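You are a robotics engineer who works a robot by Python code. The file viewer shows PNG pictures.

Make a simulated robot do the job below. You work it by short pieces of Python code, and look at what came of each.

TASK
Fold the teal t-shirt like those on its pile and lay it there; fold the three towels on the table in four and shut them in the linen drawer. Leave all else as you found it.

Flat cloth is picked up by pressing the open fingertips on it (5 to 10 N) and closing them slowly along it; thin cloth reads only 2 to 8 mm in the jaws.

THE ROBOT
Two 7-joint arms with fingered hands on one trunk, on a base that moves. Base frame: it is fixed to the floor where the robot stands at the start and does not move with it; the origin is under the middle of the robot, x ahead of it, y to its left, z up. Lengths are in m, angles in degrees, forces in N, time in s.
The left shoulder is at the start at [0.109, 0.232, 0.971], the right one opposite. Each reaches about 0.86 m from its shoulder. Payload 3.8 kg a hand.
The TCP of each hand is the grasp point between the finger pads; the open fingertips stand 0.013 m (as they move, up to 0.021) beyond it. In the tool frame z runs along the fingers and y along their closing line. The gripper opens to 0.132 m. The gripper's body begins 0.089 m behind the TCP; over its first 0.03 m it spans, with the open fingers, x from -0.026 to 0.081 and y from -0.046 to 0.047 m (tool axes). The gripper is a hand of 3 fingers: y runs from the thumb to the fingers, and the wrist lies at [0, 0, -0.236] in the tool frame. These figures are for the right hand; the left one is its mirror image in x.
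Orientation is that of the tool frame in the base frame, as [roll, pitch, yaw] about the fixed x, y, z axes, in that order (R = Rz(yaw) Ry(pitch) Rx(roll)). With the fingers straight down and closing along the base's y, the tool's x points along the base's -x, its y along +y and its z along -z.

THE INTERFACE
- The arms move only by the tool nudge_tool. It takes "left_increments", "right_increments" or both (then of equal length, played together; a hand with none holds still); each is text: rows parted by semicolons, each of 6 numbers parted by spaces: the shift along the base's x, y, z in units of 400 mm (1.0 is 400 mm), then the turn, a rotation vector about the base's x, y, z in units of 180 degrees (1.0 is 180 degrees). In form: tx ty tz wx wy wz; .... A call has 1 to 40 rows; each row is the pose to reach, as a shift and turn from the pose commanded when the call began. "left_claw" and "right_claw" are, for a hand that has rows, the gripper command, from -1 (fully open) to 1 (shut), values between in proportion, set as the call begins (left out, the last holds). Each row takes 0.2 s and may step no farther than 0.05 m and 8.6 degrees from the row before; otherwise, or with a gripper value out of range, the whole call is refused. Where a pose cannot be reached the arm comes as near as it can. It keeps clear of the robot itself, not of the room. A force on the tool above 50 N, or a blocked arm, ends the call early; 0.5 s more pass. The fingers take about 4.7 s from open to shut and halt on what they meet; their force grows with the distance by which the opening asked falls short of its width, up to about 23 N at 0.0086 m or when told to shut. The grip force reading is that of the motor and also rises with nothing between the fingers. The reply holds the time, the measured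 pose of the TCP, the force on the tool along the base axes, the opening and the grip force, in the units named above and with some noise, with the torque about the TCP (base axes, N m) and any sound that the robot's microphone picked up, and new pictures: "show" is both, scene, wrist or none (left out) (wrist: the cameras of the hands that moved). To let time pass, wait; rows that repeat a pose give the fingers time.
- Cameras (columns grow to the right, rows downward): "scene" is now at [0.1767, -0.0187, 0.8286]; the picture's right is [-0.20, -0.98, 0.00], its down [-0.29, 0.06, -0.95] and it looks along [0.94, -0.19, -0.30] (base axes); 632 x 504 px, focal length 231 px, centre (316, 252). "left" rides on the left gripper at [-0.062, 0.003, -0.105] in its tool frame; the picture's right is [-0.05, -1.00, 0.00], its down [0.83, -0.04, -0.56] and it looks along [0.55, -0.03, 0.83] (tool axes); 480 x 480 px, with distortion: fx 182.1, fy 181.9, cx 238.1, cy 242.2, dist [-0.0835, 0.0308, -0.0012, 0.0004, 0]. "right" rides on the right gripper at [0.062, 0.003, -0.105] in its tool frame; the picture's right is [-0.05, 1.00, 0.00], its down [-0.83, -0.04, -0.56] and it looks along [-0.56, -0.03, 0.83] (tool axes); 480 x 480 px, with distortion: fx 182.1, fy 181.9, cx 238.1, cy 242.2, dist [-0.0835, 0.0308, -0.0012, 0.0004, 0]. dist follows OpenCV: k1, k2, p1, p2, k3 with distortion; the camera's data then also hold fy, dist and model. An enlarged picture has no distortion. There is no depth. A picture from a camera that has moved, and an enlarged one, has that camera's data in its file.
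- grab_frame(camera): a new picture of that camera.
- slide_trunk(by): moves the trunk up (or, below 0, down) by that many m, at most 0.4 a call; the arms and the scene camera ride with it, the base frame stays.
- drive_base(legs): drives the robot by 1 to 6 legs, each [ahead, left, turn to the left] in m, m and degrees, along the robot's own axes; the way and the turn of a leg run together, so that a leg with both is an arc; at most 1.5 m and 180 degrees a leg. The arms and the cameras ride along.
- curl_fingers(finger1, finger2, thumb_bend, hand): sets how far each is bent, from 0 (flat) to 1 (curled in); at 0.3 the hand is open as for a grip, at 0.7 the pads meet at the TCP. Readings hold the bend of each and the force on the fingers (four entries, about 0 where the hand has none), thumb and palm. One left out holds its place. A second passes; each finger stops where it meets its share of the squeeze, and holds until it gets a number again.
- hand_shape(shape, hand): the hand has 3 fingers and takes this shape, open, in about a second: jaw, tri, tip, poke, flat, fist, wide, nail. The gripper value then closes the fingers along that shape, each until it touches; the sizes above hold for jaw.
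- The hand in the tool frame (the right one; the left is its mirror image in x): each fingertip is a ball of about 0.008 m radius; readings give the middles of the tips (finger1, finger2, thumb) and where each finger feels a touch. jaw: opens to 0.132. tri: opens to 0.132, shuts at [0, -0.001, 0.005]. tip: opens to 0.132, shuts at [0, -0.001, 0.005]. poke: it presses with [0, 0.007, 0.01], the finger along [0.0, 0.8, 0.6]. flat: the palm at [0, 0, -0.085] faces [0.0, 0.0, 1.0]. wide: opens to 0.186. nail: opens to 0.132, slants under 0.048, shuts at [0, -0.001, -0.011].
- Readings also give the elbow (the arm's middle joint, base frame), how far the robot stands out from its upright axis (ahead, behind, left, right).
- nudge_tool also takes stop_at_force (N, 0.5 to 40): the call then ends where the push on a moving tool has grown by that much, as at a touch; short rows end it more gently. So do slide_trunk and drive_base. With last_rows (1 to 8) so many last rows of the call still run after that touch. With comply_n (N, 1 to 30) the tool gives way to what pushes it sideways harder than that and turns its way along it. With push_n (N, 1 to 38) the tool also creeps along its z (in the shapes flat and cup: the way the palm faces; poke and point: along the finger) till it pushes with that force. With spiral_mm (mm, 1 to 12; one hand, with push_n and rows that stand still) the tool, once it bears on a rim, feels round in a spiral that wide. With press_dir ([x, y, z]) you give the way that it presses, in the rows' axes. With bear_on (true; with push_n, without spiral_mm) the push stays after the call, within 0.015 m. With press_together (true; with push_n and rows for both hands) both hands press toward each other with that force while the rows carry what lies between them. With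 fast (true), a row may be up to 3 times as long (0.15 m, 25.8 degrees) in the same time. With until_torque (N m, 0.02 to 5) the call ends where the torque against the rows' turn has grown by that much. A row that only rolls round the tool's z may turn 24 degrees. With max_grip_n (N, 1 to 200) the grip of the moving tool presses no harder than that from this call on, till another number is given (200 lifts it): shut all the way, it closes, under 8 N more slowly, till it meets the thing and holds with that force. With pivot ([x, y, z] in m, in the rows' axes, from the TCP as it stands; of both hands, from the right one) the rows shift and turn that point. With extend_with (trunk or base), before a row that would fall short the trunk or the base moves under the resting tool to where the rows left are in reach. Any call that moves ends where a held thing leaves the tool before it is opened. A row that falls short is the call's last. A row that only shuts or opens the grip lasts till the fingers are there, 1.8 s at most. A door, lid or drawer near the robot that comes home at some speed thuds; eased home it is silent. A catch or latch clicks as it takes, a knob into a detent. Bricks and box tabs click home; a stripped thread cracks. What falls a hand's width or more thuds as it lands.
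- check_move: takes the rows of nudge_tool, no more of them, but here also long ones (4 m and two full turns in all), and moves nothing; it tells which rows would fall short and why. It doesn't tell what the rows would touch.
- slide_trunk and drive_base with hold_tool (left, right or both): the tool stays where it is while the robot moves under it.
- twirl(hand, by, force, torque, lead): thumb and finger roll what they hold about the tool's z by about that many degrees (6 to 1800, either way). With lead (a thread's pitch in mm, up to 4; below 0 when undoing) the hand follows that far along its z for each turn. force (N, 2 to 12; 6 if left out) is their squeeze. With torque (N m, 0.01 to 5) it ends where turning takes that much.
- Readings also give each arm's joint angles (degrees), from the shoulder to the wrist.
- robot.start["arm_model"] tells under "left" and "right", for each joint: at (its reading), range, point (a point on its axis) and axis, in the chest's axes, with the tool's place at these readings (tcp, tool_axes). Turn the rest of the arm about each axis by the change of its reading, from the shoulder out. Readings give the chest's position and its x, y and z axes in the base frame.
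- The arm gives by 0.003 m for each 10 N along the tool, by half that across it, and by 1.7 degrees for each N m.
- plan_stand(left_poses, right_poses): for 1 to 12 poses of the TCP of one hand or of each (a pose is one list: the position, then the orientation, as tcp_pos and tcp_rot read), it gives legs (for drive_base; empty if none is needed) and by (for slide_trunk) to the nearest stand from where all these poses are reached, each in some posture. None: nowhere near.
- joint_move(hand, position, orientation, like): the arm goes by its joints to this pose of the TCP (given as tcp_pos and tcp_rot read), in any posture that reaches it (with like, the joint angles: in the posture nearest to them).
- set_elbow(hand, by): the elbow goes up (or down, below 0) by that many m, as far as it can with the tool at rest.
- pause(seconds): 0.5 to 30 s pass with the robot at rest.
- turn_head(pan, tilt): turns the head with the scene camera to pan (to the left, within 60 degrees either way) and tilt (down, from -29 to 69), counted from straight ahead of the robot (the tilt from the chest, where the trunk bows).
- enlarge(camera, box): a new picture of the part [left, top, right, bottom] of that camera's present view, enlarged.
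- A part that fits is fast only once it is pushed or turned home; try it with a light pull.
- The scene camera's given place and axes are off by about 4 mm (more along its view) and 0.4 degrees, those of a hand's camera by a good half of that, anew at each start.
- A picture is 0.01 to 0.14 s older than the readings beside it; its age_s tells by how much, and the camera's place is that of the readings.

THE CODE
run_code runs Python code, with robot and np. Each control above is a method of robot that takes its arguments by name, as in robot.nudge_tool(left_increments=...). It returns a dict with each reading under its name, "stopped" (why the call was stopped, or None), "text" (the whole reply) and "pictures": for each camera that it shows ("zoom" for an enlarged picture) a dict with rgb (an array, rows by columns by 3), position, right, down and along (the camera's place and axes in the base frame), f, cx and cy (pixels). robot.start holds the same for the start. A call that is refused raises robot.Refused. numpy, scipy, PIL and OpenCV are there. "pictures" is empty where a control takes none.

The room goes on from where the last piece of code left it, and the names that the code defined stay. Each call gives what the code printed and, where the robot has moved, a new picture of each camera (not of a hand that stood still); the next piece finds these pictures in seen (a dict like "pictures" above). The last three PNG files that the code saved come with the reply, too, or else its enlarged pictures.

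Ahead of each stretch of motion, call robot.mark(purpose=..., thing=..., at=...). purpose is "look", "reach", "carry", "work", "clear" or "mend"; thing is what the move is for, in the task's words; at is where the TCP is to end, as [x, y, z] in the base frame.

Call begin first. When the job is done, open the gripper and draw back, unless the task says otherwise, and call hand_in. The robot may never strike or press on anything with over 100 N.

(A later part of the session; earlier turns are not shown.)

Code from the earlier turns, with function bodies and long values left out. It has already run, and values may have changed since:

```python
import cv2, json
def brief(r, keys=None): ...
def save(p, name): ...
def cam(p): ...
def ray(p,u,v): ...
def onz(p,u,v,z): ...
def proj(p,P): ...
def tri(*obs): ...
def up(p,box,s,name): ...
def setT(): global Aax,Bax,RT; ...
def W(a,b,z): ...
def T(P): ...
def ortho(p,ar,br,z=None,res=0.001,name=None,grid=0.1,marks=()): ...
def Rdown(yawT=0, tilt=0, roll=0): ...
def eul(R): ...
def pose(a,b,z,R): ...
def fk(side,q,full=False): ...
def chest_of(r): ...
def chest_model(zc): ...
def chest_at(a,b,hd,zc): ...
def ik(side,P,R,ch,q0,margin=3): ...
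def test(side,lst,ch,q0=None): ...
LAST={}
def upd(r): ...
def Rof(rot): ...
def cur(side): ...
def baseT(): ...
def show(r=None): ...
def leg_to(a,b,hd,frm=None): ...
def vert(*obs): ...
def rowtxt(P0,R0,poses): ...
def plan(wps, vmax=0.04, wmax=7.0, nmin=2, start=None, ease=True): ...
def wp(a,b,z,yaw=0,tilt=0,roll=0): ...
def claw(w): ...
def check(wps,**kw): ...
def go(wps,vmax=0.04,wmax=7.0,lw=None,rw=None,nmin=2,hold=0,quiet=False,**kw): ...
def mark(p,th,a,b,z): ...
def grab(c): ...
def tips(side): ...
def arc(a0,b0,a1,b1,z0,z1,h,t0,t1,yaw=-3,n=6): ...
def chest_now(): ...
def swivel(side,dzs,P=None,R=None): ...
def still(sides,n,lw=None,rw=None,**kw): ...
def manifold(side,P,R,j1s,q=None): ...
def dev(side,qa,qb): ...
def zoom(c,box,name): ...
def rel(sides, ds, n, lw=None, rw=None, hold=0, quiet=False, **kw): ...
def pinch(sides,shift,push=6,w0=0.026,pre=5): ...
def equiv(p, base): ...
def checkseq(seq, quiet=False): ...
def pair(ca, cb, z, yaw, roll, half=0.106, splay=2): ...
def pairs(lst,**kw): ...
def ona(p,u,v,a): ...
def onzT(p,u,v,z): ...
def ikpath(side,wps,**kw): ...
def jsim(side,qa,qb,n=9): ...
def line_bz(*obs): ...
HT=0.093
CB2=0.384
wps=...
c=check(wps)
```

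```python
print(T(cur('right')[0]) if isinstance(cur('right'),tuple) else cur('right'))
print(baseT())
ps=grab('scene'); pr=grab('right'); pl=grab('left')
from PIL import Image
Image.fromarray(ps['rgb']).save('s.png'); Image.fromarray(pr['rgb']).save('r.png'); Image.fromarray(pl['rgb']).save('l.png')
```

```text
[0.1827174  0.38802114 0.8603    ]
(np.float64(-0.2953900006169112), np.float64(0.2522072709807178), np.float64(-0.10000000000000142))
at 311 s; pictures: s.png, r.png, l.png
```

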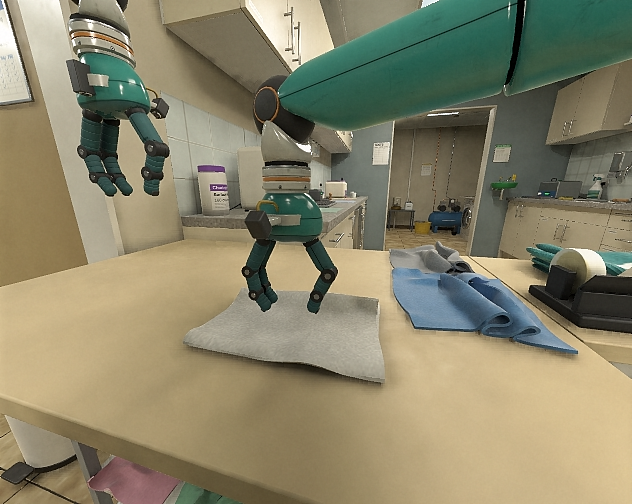

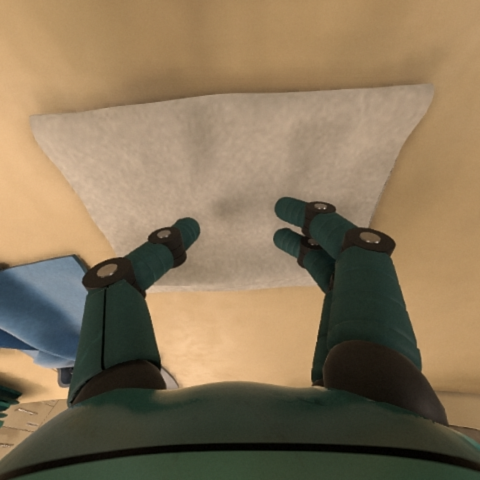

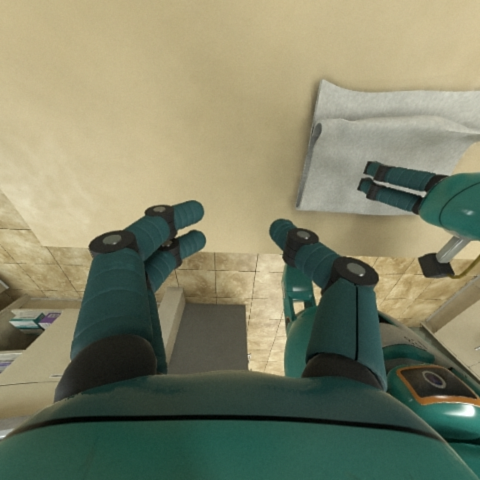

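```python
z1=zoom('left',[280,60,480,230],'z1.png')
z2=zoom('right',[90,220,400,330],'z2.png')
z3=zoom('scene',[170,260,400,400],'z3.png')
```

```text
at 311 s; pictures: z1.png, z2.png, z3.png
```

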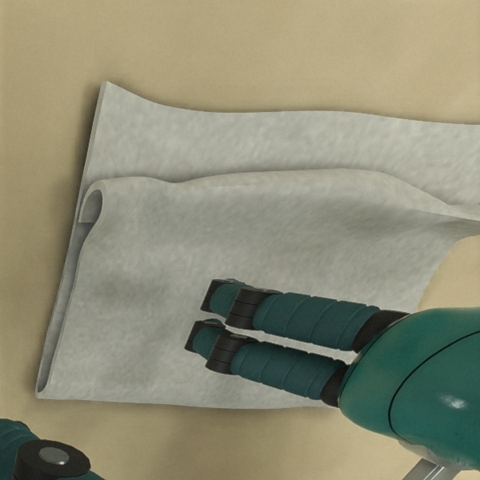

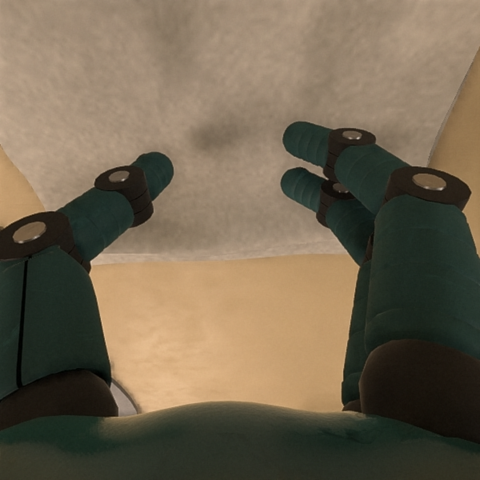

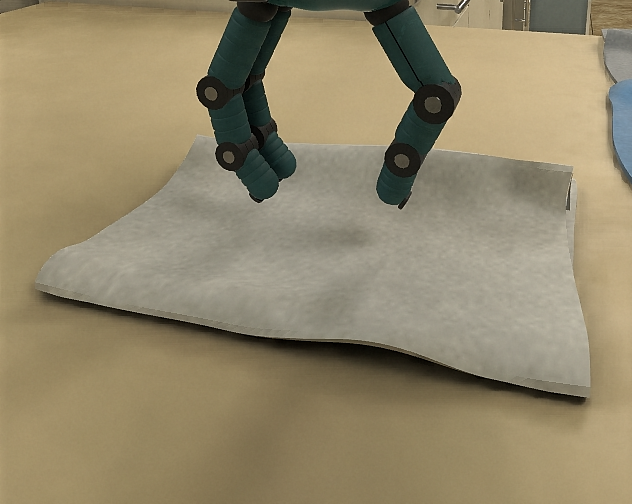

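```python
mark('reach','white towel',0.19,0.385,0.838)
go({'right':[wp(0.19,0.385,0.843,0)]},vmax=0.02)
mark('work','white towel',0.19,0.385,0.835)
pinch(['right'],{},w0=0.05)
print(tips('right'))
```

```text
EXTRA ["right joints allow a turn about the tool's z of: [190.0, -150.0]"]
t 312.2 stopped: None {}
  left T [0.1709 0.6198 1.0197] z [ 0.   -0.01 -1.  ] y [ 0.    1.   -0.01] F [0.  0.2 0. ] w 0.0449 g 0.1 ff [0.0, 0.0, 0.0, 0.1, 0.0, 0.1] q [123, 94, -94, 103, -71, 90, -56]
  right T [0.1896 0.3846 0.8433] z [ 0.  0. -1.] y [-0.  1.  0.] F [0.3 0.4 0.1] w 0.0493 g 0.0 ff [0.0, 0.1, 0.0, 0.0, 0.0, 0.1] q [110, 12, -82, 64, 92, -81, -15]
  base [-0.295  0.252 -0.1  ] chest [0.2019, 0.5783, 1.1276] trunk [-0.425, 0.056]
EXTRA ['left_mean force: [-0.06, 0.24, 0.09]', 'right_mean force: [0.17, -0.17, 2.47]']
EXTRA ['left_mean force: [-0.12, 0.19, 0.0]', 'right_mean force: [0.65, 1.11, 5.74]']
t 319.2 stopped: None {}
  left T [0.1703 0.6198 1.0197] z [ 0.   -0.01 -1.  ] y [ 0.    1.   -0.01] F [-0.1 -0.  -0.1] w 0.0449 g 0.1 ff [0.1, 0.0, 0.0, 0.0, 0.0, 0.0] q [123, 94, -94, 103, -71, 90, -56]
  right T [0.19   0.3865 0.8355] z [ 0.    0.01 -1.  ] y [-0.    1.    0.01] F [0.  1.3 5.9] w 0.0039 g 22.8 ff [0.0, 0.1, 0.0, 0.0, 0.1, 0.1] q [110, 12, -83, 64, 91, -81, -15]
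  base [-0.295  0.252 -0.1  ] chest [0.2016, 0.5784, 1.1276] trunk [-0.425, 0.056]
[array([0.17760293, 0.39649156, 0.83060917]), array([0.2033035 , 0.39539263, 0.83049313]), array([0.19029905, 0.37578556, 0.8317451 ])]
at 319 s; pictures: scene, right
```

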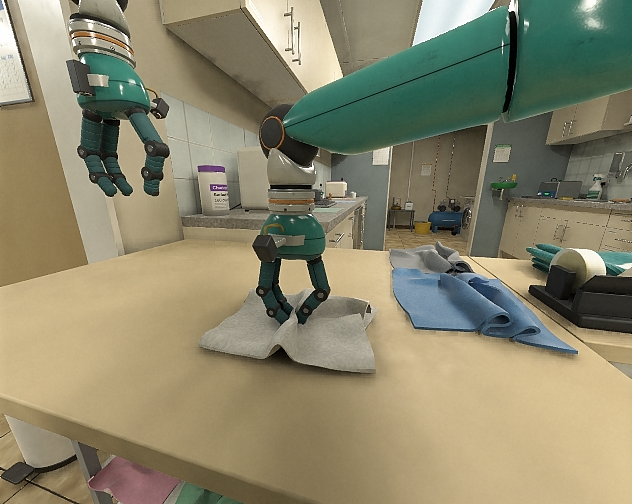

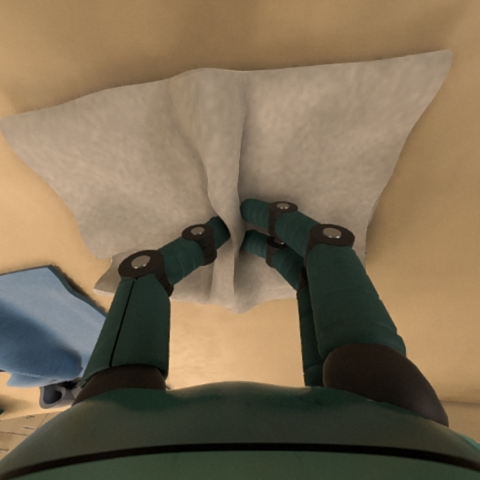

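```python
mark('work','white towel',0.185,0.375,0.99)
go({'right':[wp(0.19,0.385,0.90,0),wp(0.185,0.375,0.99,0)]},vmax=0.025)
z1=zoom('scene',[170,110,400,330],'z1.png')
z2=zoom('left',[240,80,480,340],'z2.png')
```

```text
EXTRA ["right joints allow a turn about the tool's z of: [190.0, -150.0]"]
t 321.1 stopped: None {}
  left T [0.1707 0.6197 1.0195] z [ 0.   -0.01 -1.  ] y [ 0.    1.   -0.01] F [0.  0.  0.2] w 0.0449 g 0.0 ff [0.0, 0.1, 0.0, 0.0, 0.1, 0.0] q [123, 94, -94, 103, -71, 90, -56]
  right T [0.1851 0.3737 0.9872] z [-0.   -0.01 -1.  ] y [ 0.    1.   -0.01] F [ 0.3  0.  -0.3] w 0.0037 g 23.2 ff [0.0, 0.0, 0.0, 0.1, 0.1, 0.0] q [121, 18, -74, 67, 99, -94, -14]
  base [-0.295  0.252 -0.1  ] chest [0.2018, 0.5784, 1.1281] trunk [-0.425, 0.056]
at 322 s; pictures: scene, right, z1.png, z2.png
```

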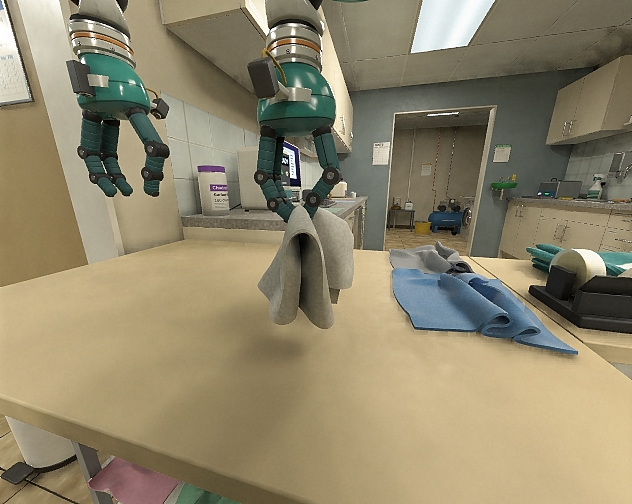

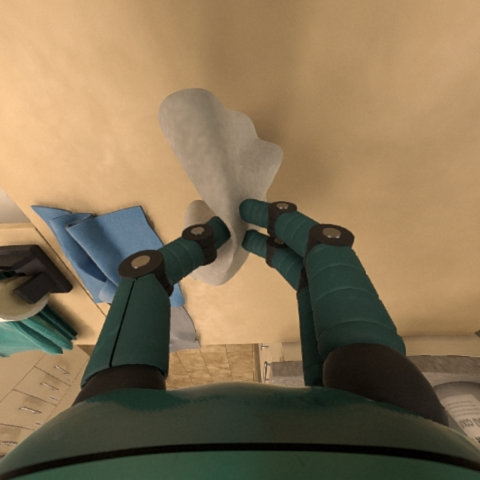

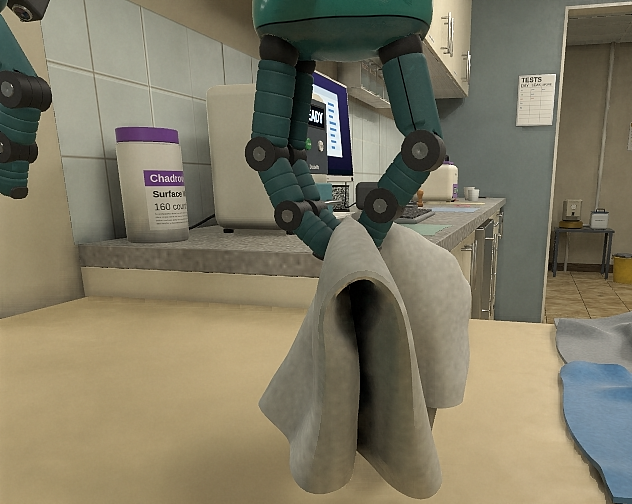

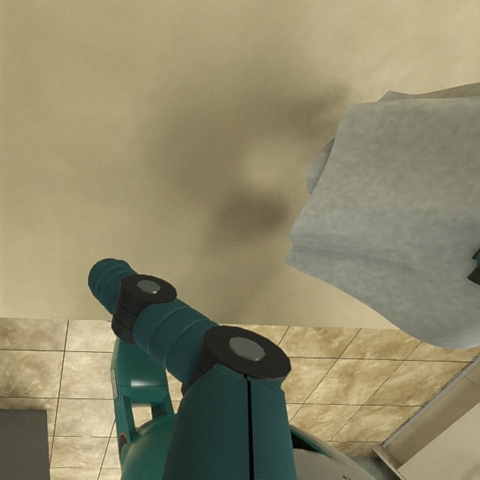

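```python
z1=zoom('scene',[240,190,370,340],'z1.png')
z2=zoom('left',[350,130,480,310],'z2.png')
z3=zoom('right',[130,70,330,300],'z3.png')
```

```text
at 324 s; pictures: z1.png, z2.png, z3.png
```

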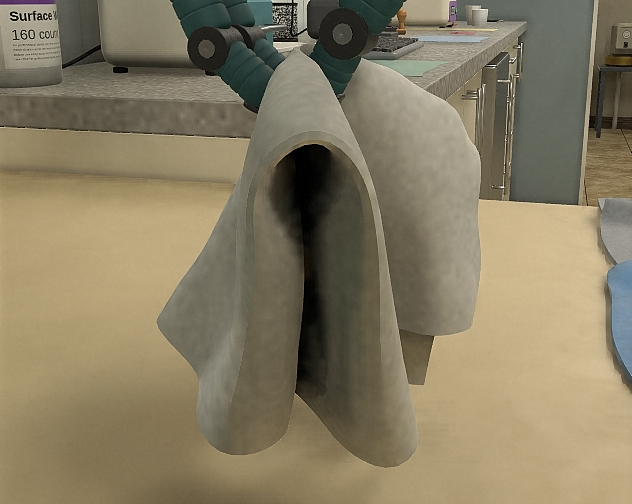

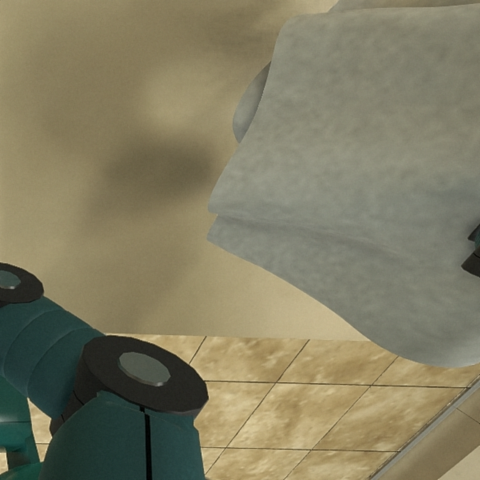

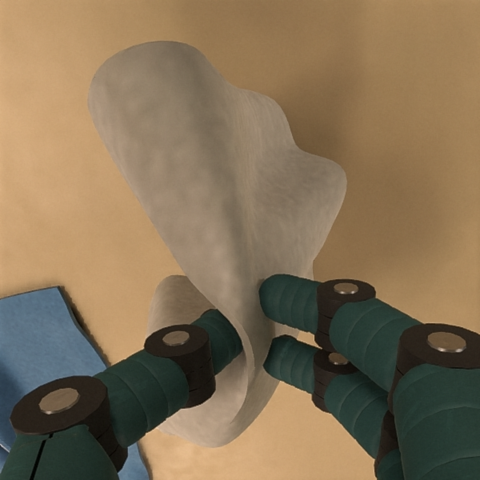

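```python
mark('mend','white towel',0.19,0.385,0.837)
go({'right':[wp(0.19,0.385,0.93,0),wp(0.19,0.385,0.875,0)]},vmax=0.025)
z1=zoom('scene',[170,220,410,410],'z1.png')
z2=zoom('left',[260,50,480,270],'z2.png')
```

```text
EXTRA ["right joints allow a turn about the tool's z of: [190.0, -150.0]"]
t 326.0 stopped: None {}
  left T [0.1707 0.6197 1.0196] z [ 0.   -0.01 -1.  ] y [ 0.    1.   -0.01] F [0.1 0.  0.2] w 0.0449 g 0.1 ff [0.1, 0.0, 0.1, 0.0, 0.1, 0.1] q [123, 94, -93, 103, -71, 90, -56]
  right T [0.1895 0.3854 0.875 ] z [ 0.  0. -1.] y [-0.01  1.    0.  ] F [ 0.4 -0.   0.3] w 0.0037 g 23.0 ff [0.0, 0.0, 0.1, 0.0, 0.0, 0.1] q [112, 13, -80, 66, 93, -84, -15]
  base [-0.295  0.252 -0.1  ] chest [0.2019, 0.5781, 1.1273] trunk [-0.425, 0.056]
at 326 s; pictures: scene, right, z1.png, z2.png
```

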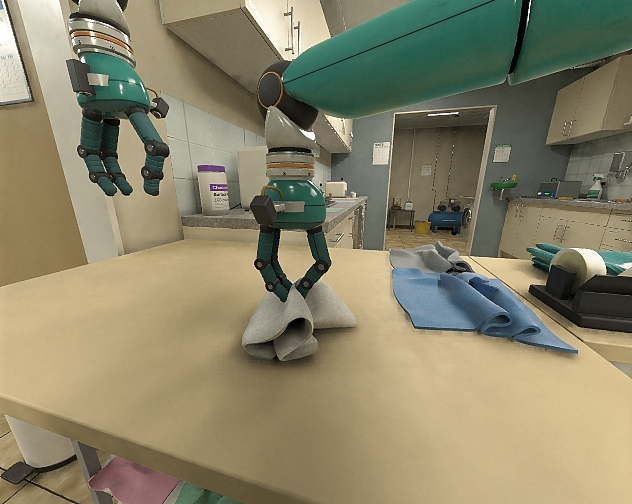

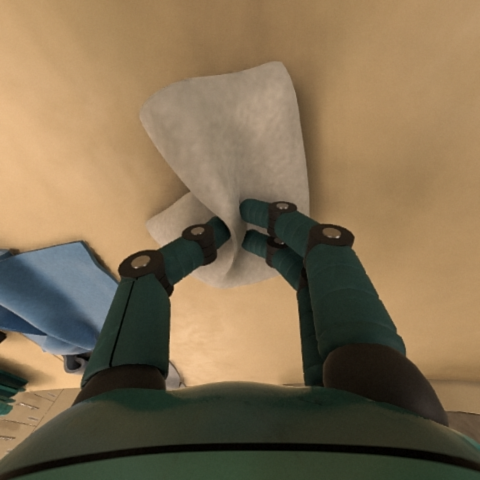

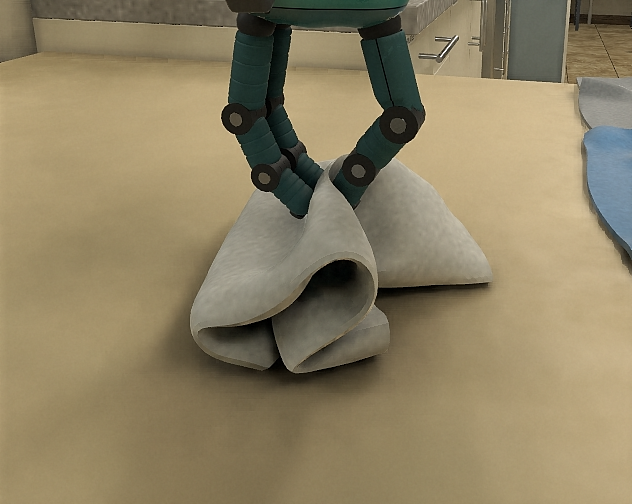

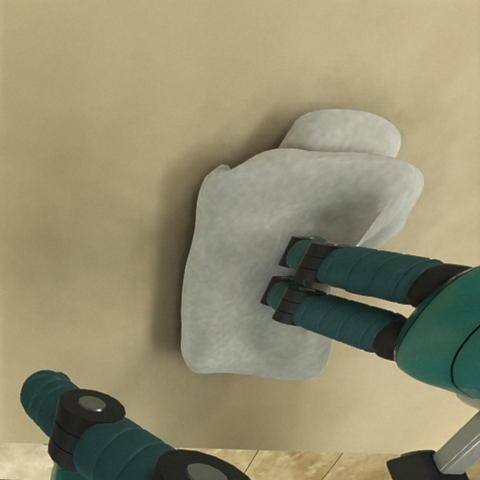

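```python
show(LAST) if False else None
print(T(cur('right')[0]), T(cur('left')[0]))
z1=zoom('scene',[280,270,380,350],'z1.png')
z2=zoom('left',[330,85,470,225],'z2.png')
z3=zoom('right',[120,160,290,310],'z3.png')
```

```text
[0.18953299 0.3854293  0.875     ] [0.17065441 0.61969199 1.0196    ]
at 326 s; pictures: z1.png, z2.png, z3.png
```

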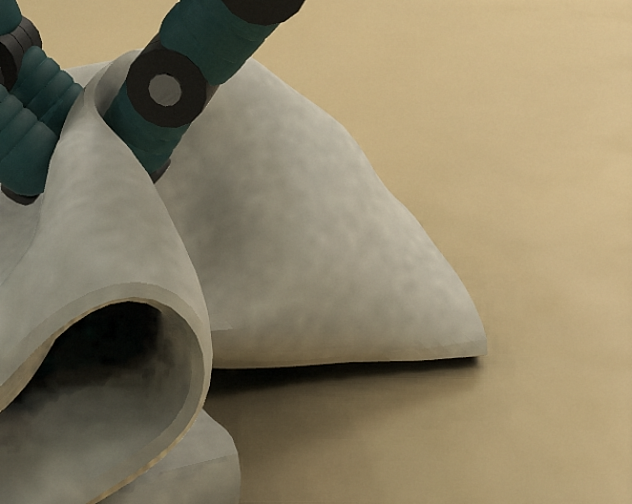

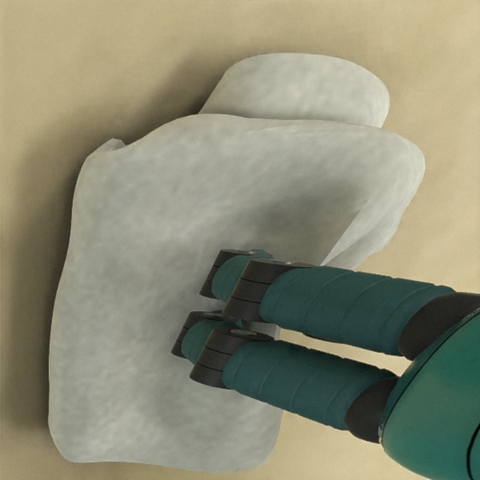

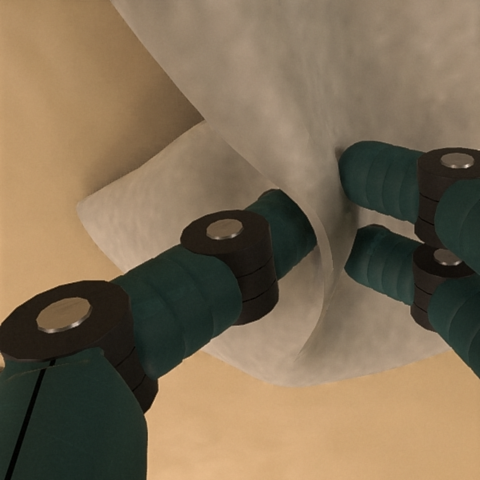

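```python
print({k:v for k,v in LAST.items() if k not in ('text','pictures')})
print(robot.start['arm_model']['left'])
print(T(np.array(ps['position'])))
```

```text
{'robot x, y, heading': [0.178, 0.5856, -21.5], 'stopped': None, 't': 326.0, 'left_tcp_pos': [0.746, 0.7577, 1.0196], 'left_tcp_rot': [-179.6, 0.1, 158.5], 'left_contact_force': [0.1, 0.0, 0.2], 'left_moment': [0.0, 0.01, 0.01], 'left_gripper_width': 0.0449, 'left_grasp_force': 0.1, 'left_shape': 'jaw', 'left_bend': [0.57, 0.57, 0.56], 'left_finger forces': [0.1, 0.0, 0.1, 0.0, 0.1, 0.1], 'left_fingertips': [[-0.0112, 0.0301, 0.0056], [0.0124, 0.0299, 0.0056], [0.0007, -0.0319, 0.0039]], 'left_joint angles': [123.0, 94.0, -93.4, 103.4, -70.9, 89.7, -56.1], 'left_elbow': [0.5541, 0.9878, 1.2471], 'right_tcp_pos': [0.6781, 0.5327, 0.875], 'right_tcp_rot': [179.9, 0.2, 159.0], 'right_contact_force': [0.4, -0.2, 0.3], 'right_moment': [0.01, 0.08, 0.0], 'right_gripper_width': 0.0037, 'right_grasp_force': 23.0, 'right_shape': 'jaw', 'right_bend': [0.69, 0.69, 0.68], 'right_finger forces': [0.0, 0.0, 0.1, 0.0, 0.0, 0.1], 'right_fingertips': [[0.011, 0.0101, 0.0052], [-0.0133, 0.0089, 0.0051], [-0.0003, -0.0107, 0.0037]], 'right_joint angles': [112.5, 13.1, -79.9, 65.5, 92.7, -84.5, -14.8], 'right_elbow': [0.4801, 0.3102, 1.138], 'trunk travel left (down, up)': [-0.425, 0.056], 'stands out': [0.55, 0.28, 0.59, 0.31], 'chest position': [0.2019, 0.5781, 1.1273], 'chest axes': [[0.8725, -0.3465, -0.3445], [0.3691, 0.9294, 0.0], [0.3201, -0.1272, 0.9388]], 'head pan, tilt': [14.9, 15.0], "left joints allow a turn about the tool's z of": [110.0, -230.0], "right joints allow a turn about the tool's z of": [190.0, -150.0], 'right hand out of reach, approached as far as the arm can': 'row 1', 'left_mean force': [-0.12, 0.19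, 0.0], 'right_mean force': [0.65, 1.11, 5.74], 'left_touch': [None, [0.0158, 0.0329, 0.0136], None], 'stopped in row 5 (left hand)': 'the held thing left the tool; the commanded pose is now the measured one', 'right_touch': [[0.0106, 0.0047, 0.0003], [-0.0121, 0.0054, 0.0], [0.0004, -0.0041, 0.0006]]}
{'at': [144.95, 66.04, -83.9, 98.51, -65.43, 96.76, -25.05], 'range': [[-66.0, 170.0], [-23.0, 147.0], [-147.0, 147.0], [2.0, 144.0], [-164.0, 164.0], [-115.0, 115.0], [-172.0, 172.0]], 'point': [[0.0198, 0.1737, -0.0001], [0.0314, 0.2317, 0.0354], [0.068, 0.2859, 0.1067], [0.1633, 0.3879, 0.2864], [0.2029, 0.3151, 0.342], [0.2602, 0.1334, 0.4101], [0.2914, 0.1335, 0.3648]], 'axis': [[0.0002, -0.9553, -0.2957], [-0.8188, -0.1699, 0.5484], [-0.3776, -0.56, -0.7374], [0.8601, 0.0828, -0.5033], [-0.2833, 0.8981, -0.3364], [0.7434, 0.4272, 0.5146], [-0.5684, -0.0021, 0.8228]], 'slides': [False, False, False, False, False, False, False], 'tcp': [0.3945, 0.1339, 0.2156], 'tool_axes': [[-0.8228, -0.0041, -0.5684], [-0.0046, 1.0, -0.0006], [0.5684, 0.0021, -0.8228]]}
[-0.09978129  0.27763333  1.013     ]
at 326 s; pictures: none, as the robot has not moved
```

```python
wr=[wp(0.19,0.38,0.98,0),wp(0.20,0.35,1.06,40),wp(0.21,0.32,1.10,90)]
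wl=[wp(0.175,0.61,1.03,-25,10),wp(0.19,0.57,1.03,-55,35),wp(0.20,0.52,1.01,-90,60)]
ikpath('right',wr); ikpath('left',wl+[wp(0.21,0.40,0.98,-90,70)])
c=check({'right':wr,'left':wl})
```

```text
([114, 14, -79, 66, 94, -86, -15], np.float64(0.0))
   ([122, 17, -73, 64, 100, -95, -22], np.float64(0.0))
   ([125, 20, -70, 63, 101, -100, -46], np.float64(0.0))
   ([126, 22, -68, 62, 101, -103, -70], np.float64(0.0))
   ([127, 23, -66, 61, 101, -106, -94], np.float64(0.0))
   ([127, 24, -65, 61, 101, -107, -112], np.float64(0.0))
   ([127, 24, -65, 61, 101, -107, -112], np.float64(0.0))
   ([123, 95, -93, 104, -71, 89, -59], np.float64(0.0))
   ([123, 99, -91, 109, -72, 83, -77], np.float64(0.0))
   ([120, 105, -91, 112, -67, 68, -99], np.float64(0.0))
   ([116, 108, -93, 111, -52, 56, -129], np.float64(0.0))
   ([109, 102, -95, 99, -26, 60, -165], np.float64(0.0))
   ([59, 83, -34, 89, -33, 74, -169], np.float64(0.0))
   ([60, 72, -38, 95, -36, 60, -166], np.float64(0.0))
   ([60, 72, -38, 95, -36, 60, -166], np.float64(0.0))
17 rows: every row is in reach
left fingertips at the last pose, as now bent (base frame): [[0.761, 0.633, 1.018], [0.765, 0.645, 0.997], [0.705, 0.662, 1.008]]
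right fingertips at the last pose, as now bent (base frame): [[0.66, 0.456, 1.095], [0.67, 0.478, 1.095], [0.684, 0.46, 1.096]]
at 326 s; pictures: scene
```

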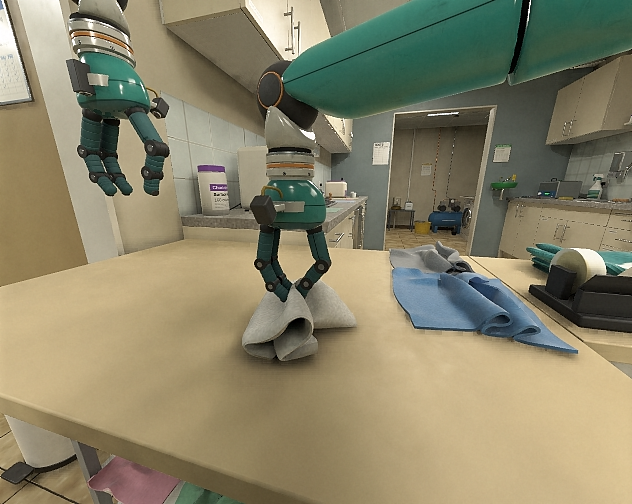

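```python
wl=[wp(0.175,0.61,1.03,25,-10),wp(0.19,0.57,1.03,55,-35),wp(0.20,0.52,1.01,90,-60)]
ikpath('left',wl+[wp(0.21,0.40,0.98,90,-70)])
c=check({'right':wr,'left':wl})
if 'every row' in c['text']:
    mark('mend','white towel',0.21,0.32,1.10)
    go({'right':wr,'left':wl},lw=0.05)
    z1=zoom('scene',[220,90,420,290],'z1.png')
    z2=zoom('left',[120,80,360,320],'z2.png')
```

```text
([123, 93, -94, 102, -70, 91, -54], np.float64(0.0))
   ([124, 88, -95, 93, -63, 96, -38], np.float64(0.0))
   ([121, 83, -96, 80, -50, 99, -28], np.float64(0.0))
   ([116, 82, -97, 73, -36, 98, -17], np.float64(0.0))
   ([110, 88, -97, 79, -22, 84, -10], np.float64(0.0))
   ([103, 92, -97, 90, -9, 67, -9], np.float64(0.0))
   ([98, 82, -94, 96, 0, 52, -14], np.float64(0.0))
   ([98, 82, -94, 96, 0, 52, -14], np.float64(0.0))
17 rows: every row is in reach
left fingertips at the last pose, as now bent (base frame): [[0.709, 0.667, 0.997], [0.705, 0.655, 1.018], [0.765, 0.639, 1.008]]
right fingertips at the last pose, as now bent (base frame): [[0.66, 0.456, 1.095], [0.67, 0.478, 1.095], [0.684, 0.46, 1.096]]
EXTRA ["left joints allow a turn about the tool's z of: [170.0, -190.0]", "right joints allow a turn about the tool's z of: [310.0, -60.0]"]
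t 329.9 stopped: None {}
  left T [0.1996 0.5198 1.0098] z [ 0.   -0.87 -0.5 ] y [-1. -0.  0.] F [-1.9  0.3  0. ] w 0.0502 g 0.1 ff [0.0, 0.1, 0.0, 0.1, 0.0, 0.1] q [103, 93, -95, 89, -12, 69, -7]
  right T [0.2101 0.32   1.1002] z [-0. -0. -1.] y [-1.    0.01  0.  ] F [ 0.2  0.2 -0.4] w 0.0034 g 23.1 ff [0.0, 0.0, 0.0, 0.0, 0.1, 0.0] q [129, 25, -70, 61, 105, -104, -112]
  base [-0.295  0.252 -0.1  ] chest [0.2016, 0.5785, 1.1282] trunk [-0.425, 0.056]
at 330 s; pictures: scene, right, left, z1.png, z2.png
```

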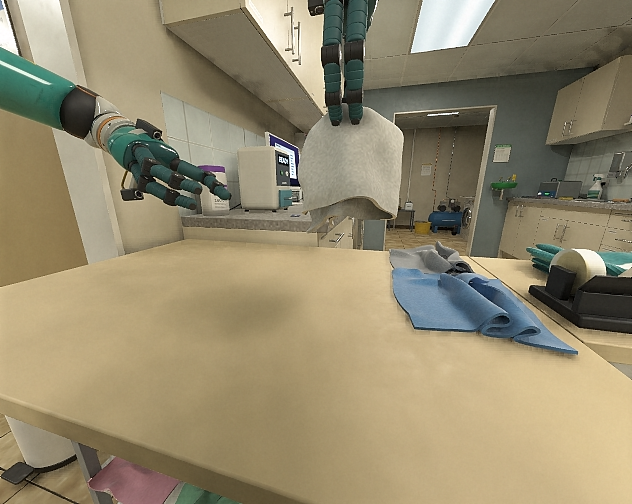

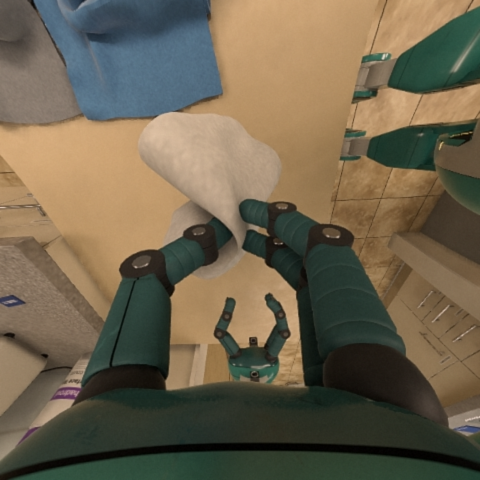

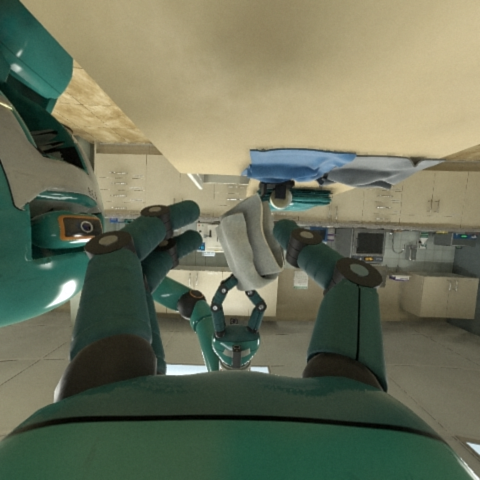

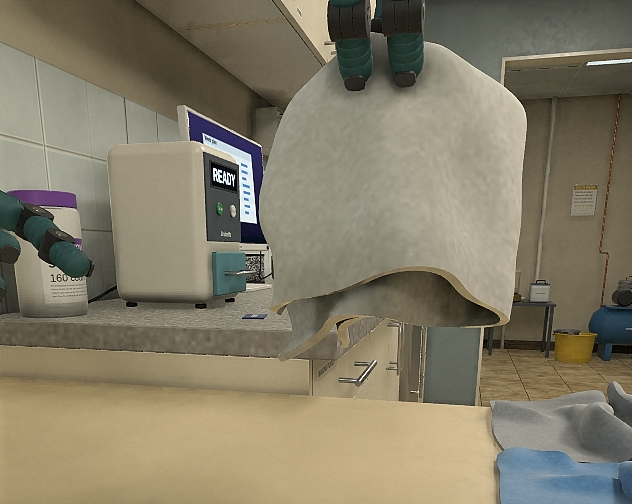

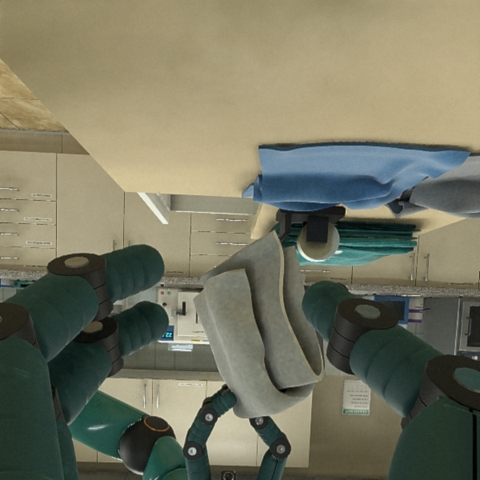

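```python
z1=zoom('scene',[285,170,365,235],'z1.png')
z2=zoom('left',[200,185,305,300],'z2.png')
im=Image.open('z2.png').rotate(180).resize((960,960),Image.LANCZOS); im.save('z2r.png')
z3=zoom('right',[120,100,300,290],'z3.png')
```

```text
at 331 s; pictures: z2.png, z2r.png, z3.png
```

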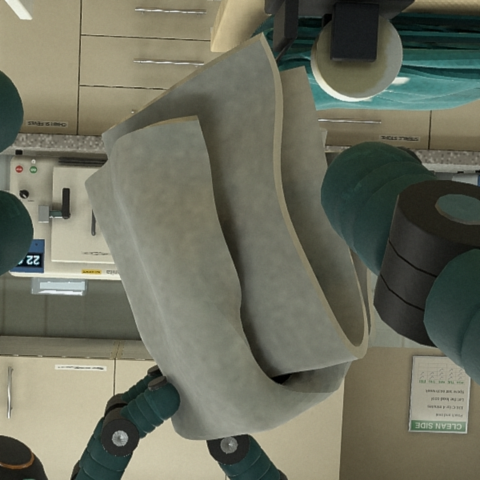

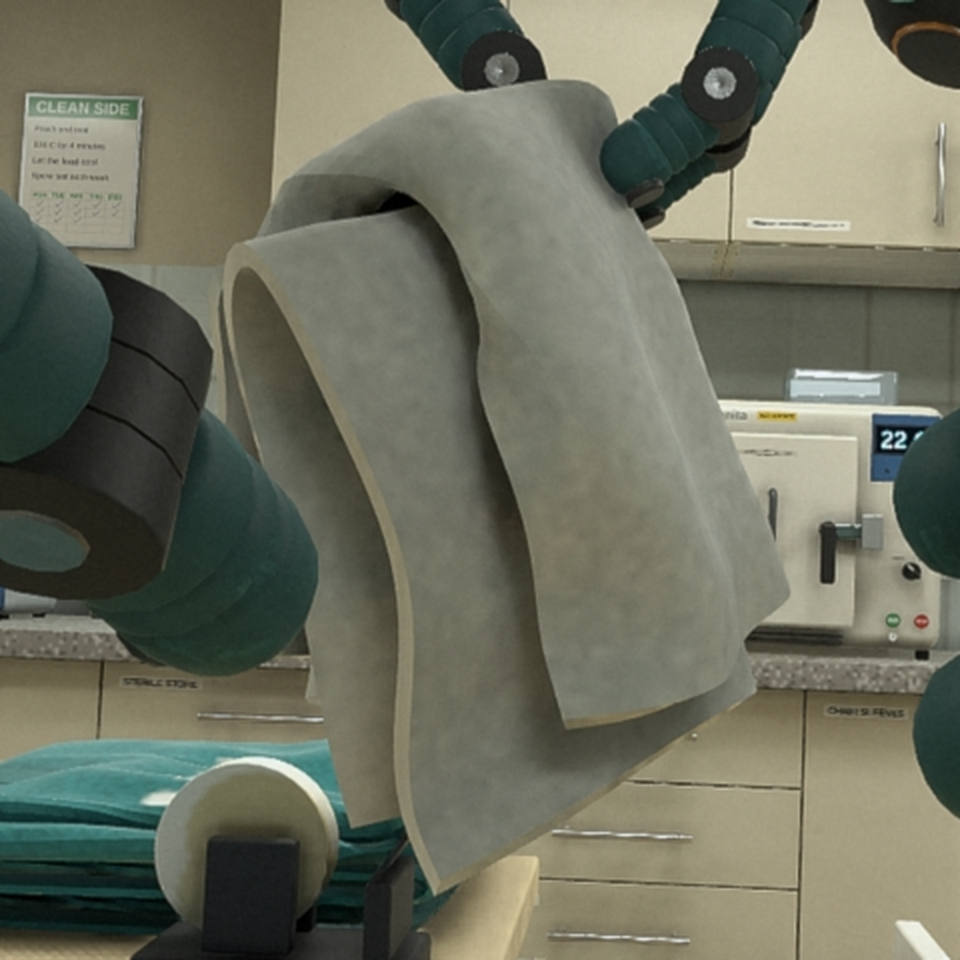

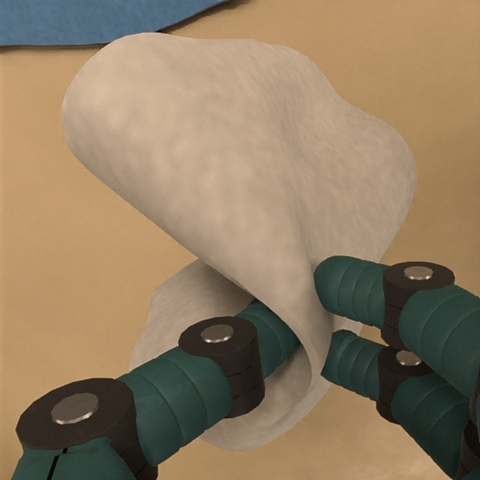

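```python
Image.fromarray(z1['rgb']).resize((1264,1008),Image.LANCZOS).save('z1b.png')
print(z1['rgb'].shape,z2['rgb'].shape)
# epipolar lines of the corners (left cam) drawn in the scene zoom
im=np.ascontiguousarray(np.array(Image.open('z1b.png')))
C={'in_near':(440,890),'out_near':(565,725),'in_far':(355,825),'out_far':(310,700),'in_ridge':(235,255),'in_bot':(755,690),'out_bot':(790,597)}
cols=[(255,0,0),(0,160,0),(0,0,255),(255,0,255),(0,200,200),(200,120,0),(0,0,0)]
for (k,(u,v)),c in zip(C.items(),cols):
    o,d=ray(z2,479.5-u/2,479.5-v/2)
    P=np.array([o+d*t for t in np.arange(0.18,0.34,0.01)]); uv=proj(z1,P)*2
    for q,p in zip(uv,P):
        cv2.circle(im,(int(q[0]),int(q[1])),2,c,-1)
    print(k,c,T(P[0]).round(3),T(P[-1]).round(3))
Image.fromarray(im).save('z1b.png')
```

```text
(504, 632, 3) (480, 480, 3)
in_near (255, 0, 0) [0.218 0.468 0.972] [0.237 0.313 0.939]
out_near (0, 160, 0) [0.205 0.464 0.991] [0.212 0.305 0.976]
in_far (0, 0, 255) [0.228 0.468 0.979] [0.257 0.313 0.952]
out_far (255, 0, 255) [0.235 0.468 0.993] [0.269 0.312 0.979]
in_ridge (0, 200, 200) [0.245 0.473 1.044] [0.289 0.323 1.076]
in_bot (200, 120, 0) [0.182 0.464 0.996] [0.17  0.305 0.986]
out_bot (0, 0, 0) [0.179 0.464 1.007] [0.163 0.305 1.007]
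at 331 s; pictures: z1b.png
```

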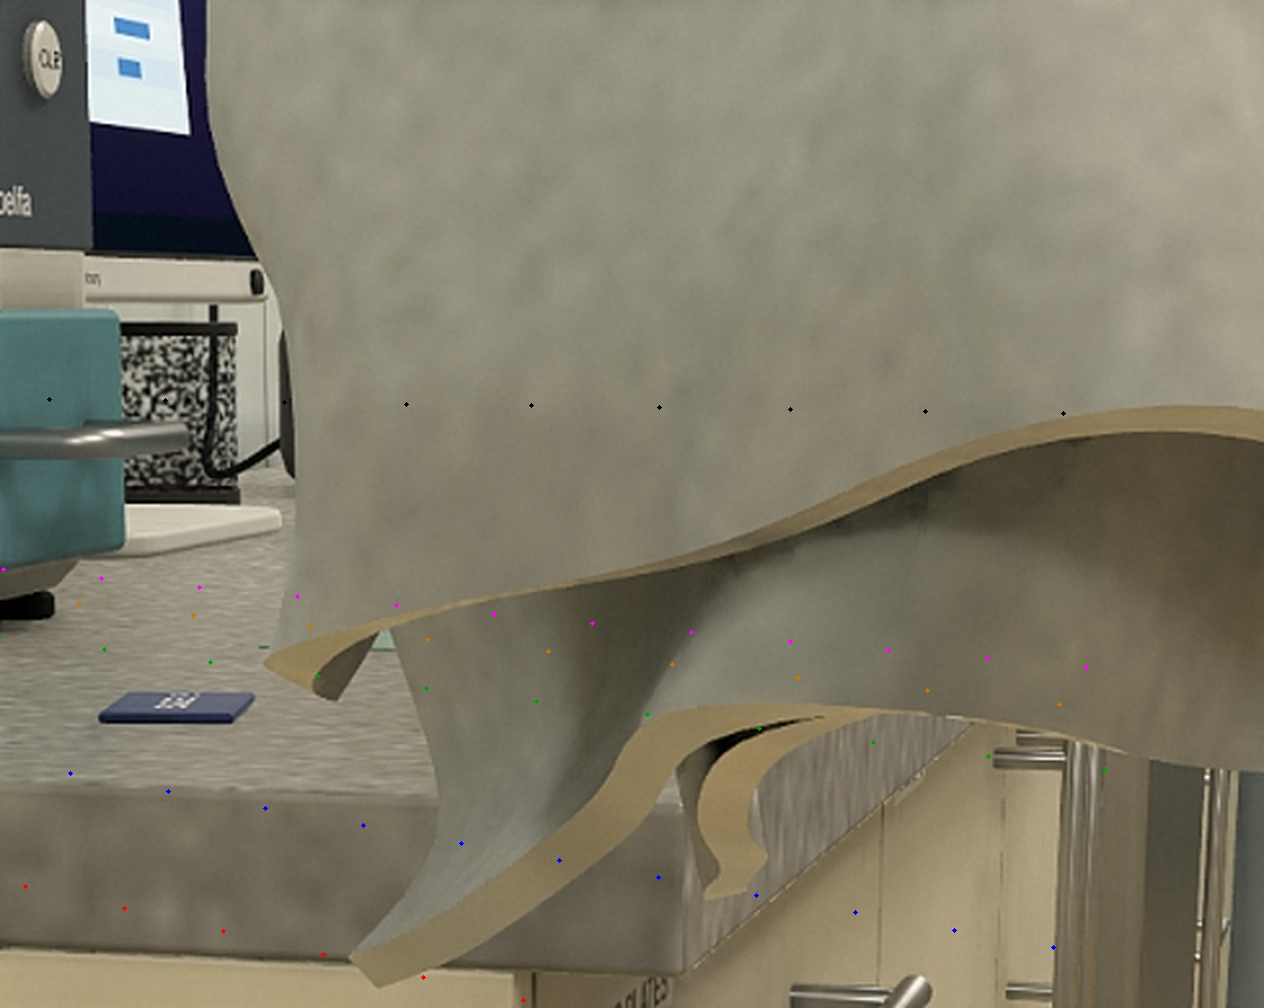

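```python
def L(u,v): return (z2,479.5-u/2,479.5-v/2)
def S(u,v): return (z1,u/2,v/2)
for k,l,s in [('in_near',(440,890),(365,972)),('out_near',(565,725),(333,697)),('out_lipfold',(700,695),(265,663)),('in_far',(355,825),(725,895)),('in_edge_mid',(400,720),(440,800)),('in_edge_up',(402,600),(400,640)),('in_bot1',(600,790),(560,860)),('in_bot2',(755,690),(690,715))]:
    X,e=tri(L(*l),S(*s)); print(k,T(X).round(3),e)
```

```text
in_near [0.229 0.376 0.952] [0.0004, 0.0004]
out_near [0.209 0.373 0.981] [0.0009, 0.0009]
out_lipfold [0.185 0.371 0.987] [0.0015, 0.0015]
in_far [0.251 0.345 0.958] [0.0003, 0.0003]
in_edge_mid [0.238 0.37  0.974] [0.0069, 0.0069]
in_edge_up [0.238 0.375 0.993] [0.0101, 0.0101]
in_bot1 [0.203 0.351 0.968] [0.0002, 0.0002]
in_bot2 [0.172 0.333 0.986] [0.0018, 0.0018]
at 331 s; pictures: none, as the robot has not moved
```

```python
wr=[wp(0.21,0.32,1.10,130),wp(0.21,0.32,1.10,130)]
wl=[wp(0.187,0.43,0.968,90,-88),wp(0.187,0.385,0.967,90,-88)]
ikpath('left',wl)
c=check({'right':wr,'left':wl},vmax=0.03)
if 'every row' in c['text']:
    mark('mend','white towel',0.187,0.385,0.967)
    go({'right':wr,'left':wl},vmax=0.03,lw=0.036,hold=1)
    z1=zoom('scene',[255,160,375,250],'z1.png')
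    z2=zoom('left',[150,130,330,310],'z2.png')
    Image.open('z2.png').rotate(180).resize((960,960),Image.LANCZOS).save('z2r.png')
```

```text
([100, 92, -95, 89, -7, 68, -11], np.float64(0.0))
   ([84, 83, -90, 92, 15, 65, -33], np.float64(0.0))
   ([84, 78, -89, 96, 18, 57, -35], np.float64(0.0))
8 rows: every row is in reach
left fingertips at the last pose, as now bent (base frame): [[0.643, 0.541, 0.955], [0.643, 0.54, 0.979], [0.706, 0.517, 0.967]]
right fingertips at the last pose, as now bent (base frame): [[0.669, 0.45, 1.094], [0.661, 0.472, 1.094], [0.683, 0.467, 1.095]]
EXTRA ["left joints allow a turn about the tool's z of: [200.0, -230.0]", "right joints allow a turn about the tool's z of: [350.0, -20.0]"]
t 332.9 stopped: None {}
  left T [0.187  0.384  0.9672] z [-0.01 -1.   -0.04] y [-1.    0.01 -0.  ] F [-1.6  1.3  1.1] w 0.0371 g 0.1 ff [0.0, 0.1, 0.0, 0.1, 0.1, 0.1] q [85, 78, -90, 96, 18, 58, -36]
  right T [0.2106 0.3197 1.1   ] z [-0. -0. -1.] y [-0.76 -0.65  0.01] F [ 0.  -0.1 -0.2] w 0.0032 g 23.2 ff [0.0, 0.0, 0.1, 0.1, 0.0, 0.0] q [127, 24, -66, 61, 101, -107, -152]
  base [-0.295  0.252 -0.1  ] chest [0.2022, 0.5783, 1.1275] trunk [-0.425, 0.056]
at 333 s; pictures: scene, right, left, z1.png, z2.png, z2r.png
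```

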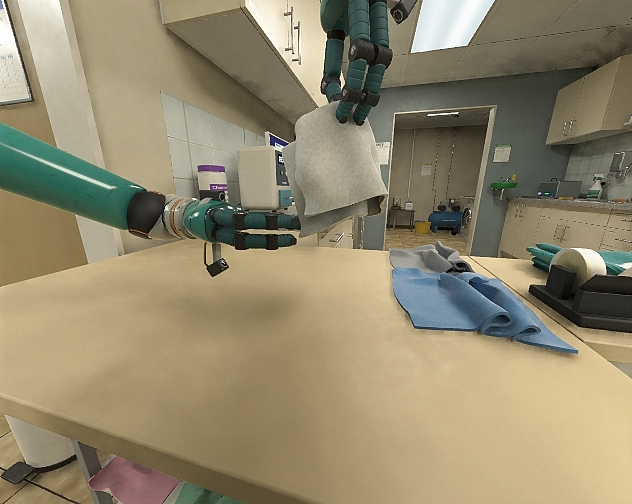

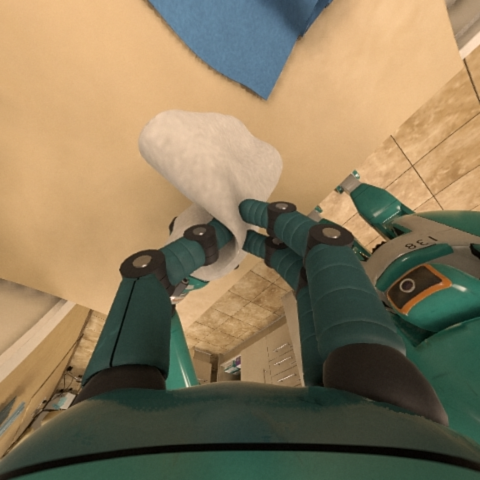

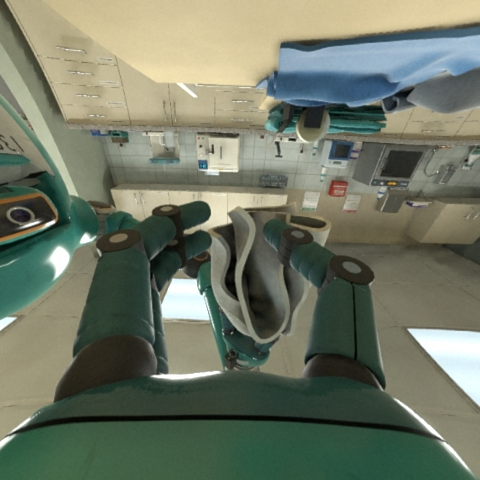

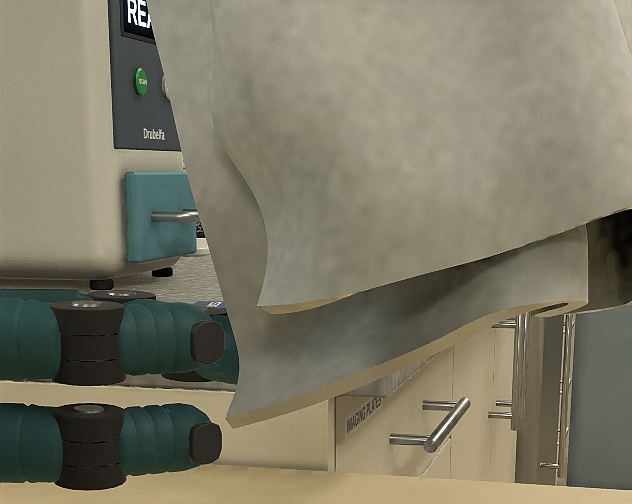

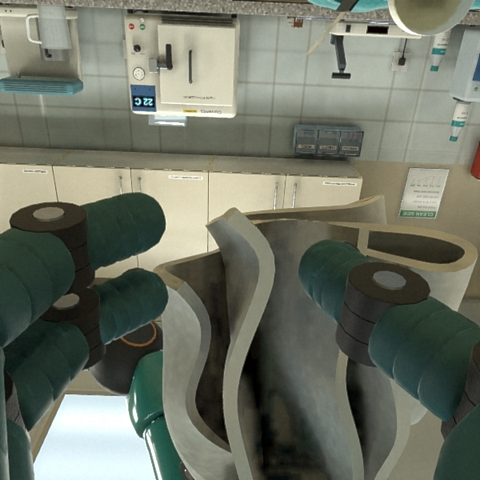

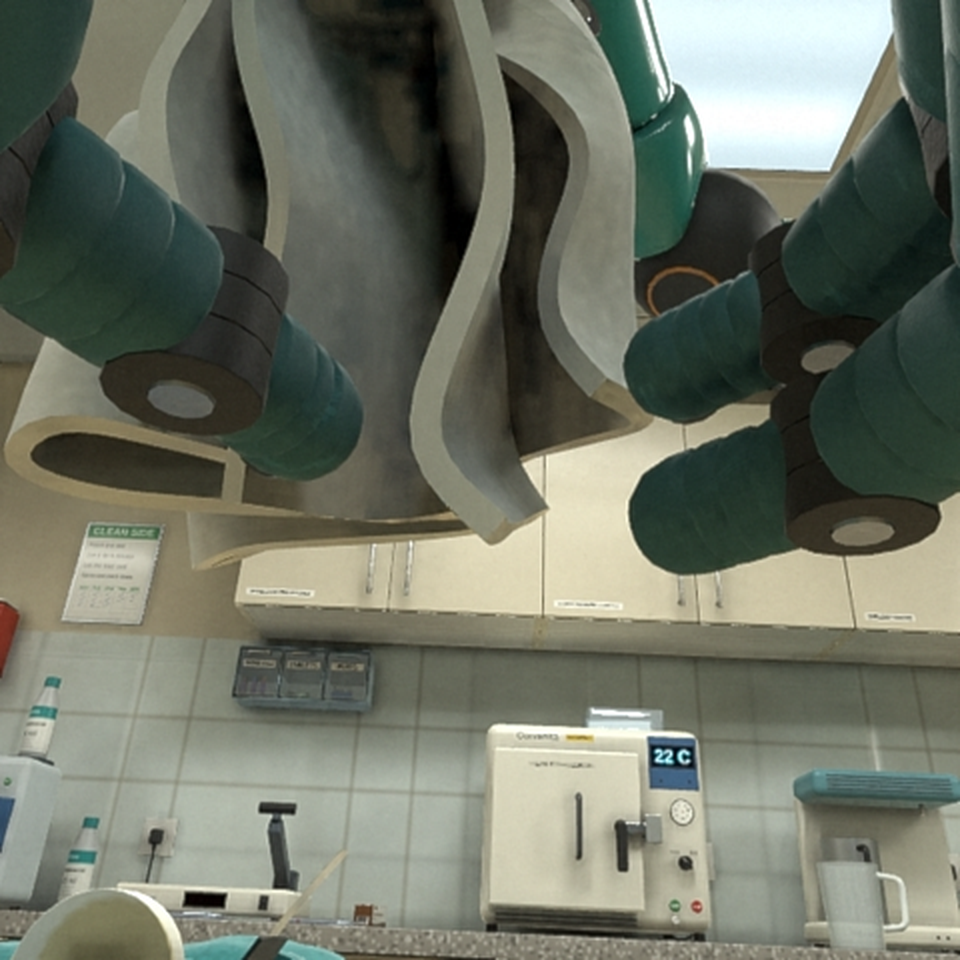

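```python
mark('mend','white towel',0.188,0.358,0.965)
go({'left':[wp(0.188,0.358,0.965,90,-88)]},vmax=0.015,lw=0.030,quiet=True)
still(['left'],2,lw=0)
z1=zoom('scene',[255,160,375,250],'z1.png')
z2=zoom('left',[150,130,330,310],'z2.png')
```

```text
EXTRA ["left joints allow a turn about the tool's z of: [200.0, -230.0]"]
EXTRA ['left_mean force: [-1.15, 1.68, 0.6]', 'right_mean force: [0.27, 0.14, -0.31]']
t 335.8 stopped: None {}
  left T [0.1883 0.3591 0.9651] z [ 0.   -1.   -0.04] y [-1.  0. -0.] F [-1.7  1.1  0.6] w 0.0083 g 23.1 ff [0.1, 0.1, 0.0, 0.1, 0.0, 0.0] q [85, 76, -90, 97, 19, 54, -37]
  right T [0.2104 0.3197 1.0999] z [-0. -0. -1.] y [-0.76 -0.65  0.  ] F [ 0.2  0.3 -0.3] w 0.0032 g 22.8 ff [0.0, 0.0, 0.0, 0.1, 0.0, 0.1] q [127, 24, -66, 61, 101, -106, -152]
  base [-0.295  0.252 -0.1  ] chest [0.2016, 0.5784, 1.1289] trunk [-0.425, 0.056]
at 336 s; pictures: scene, left, z1.png, z2.png
```

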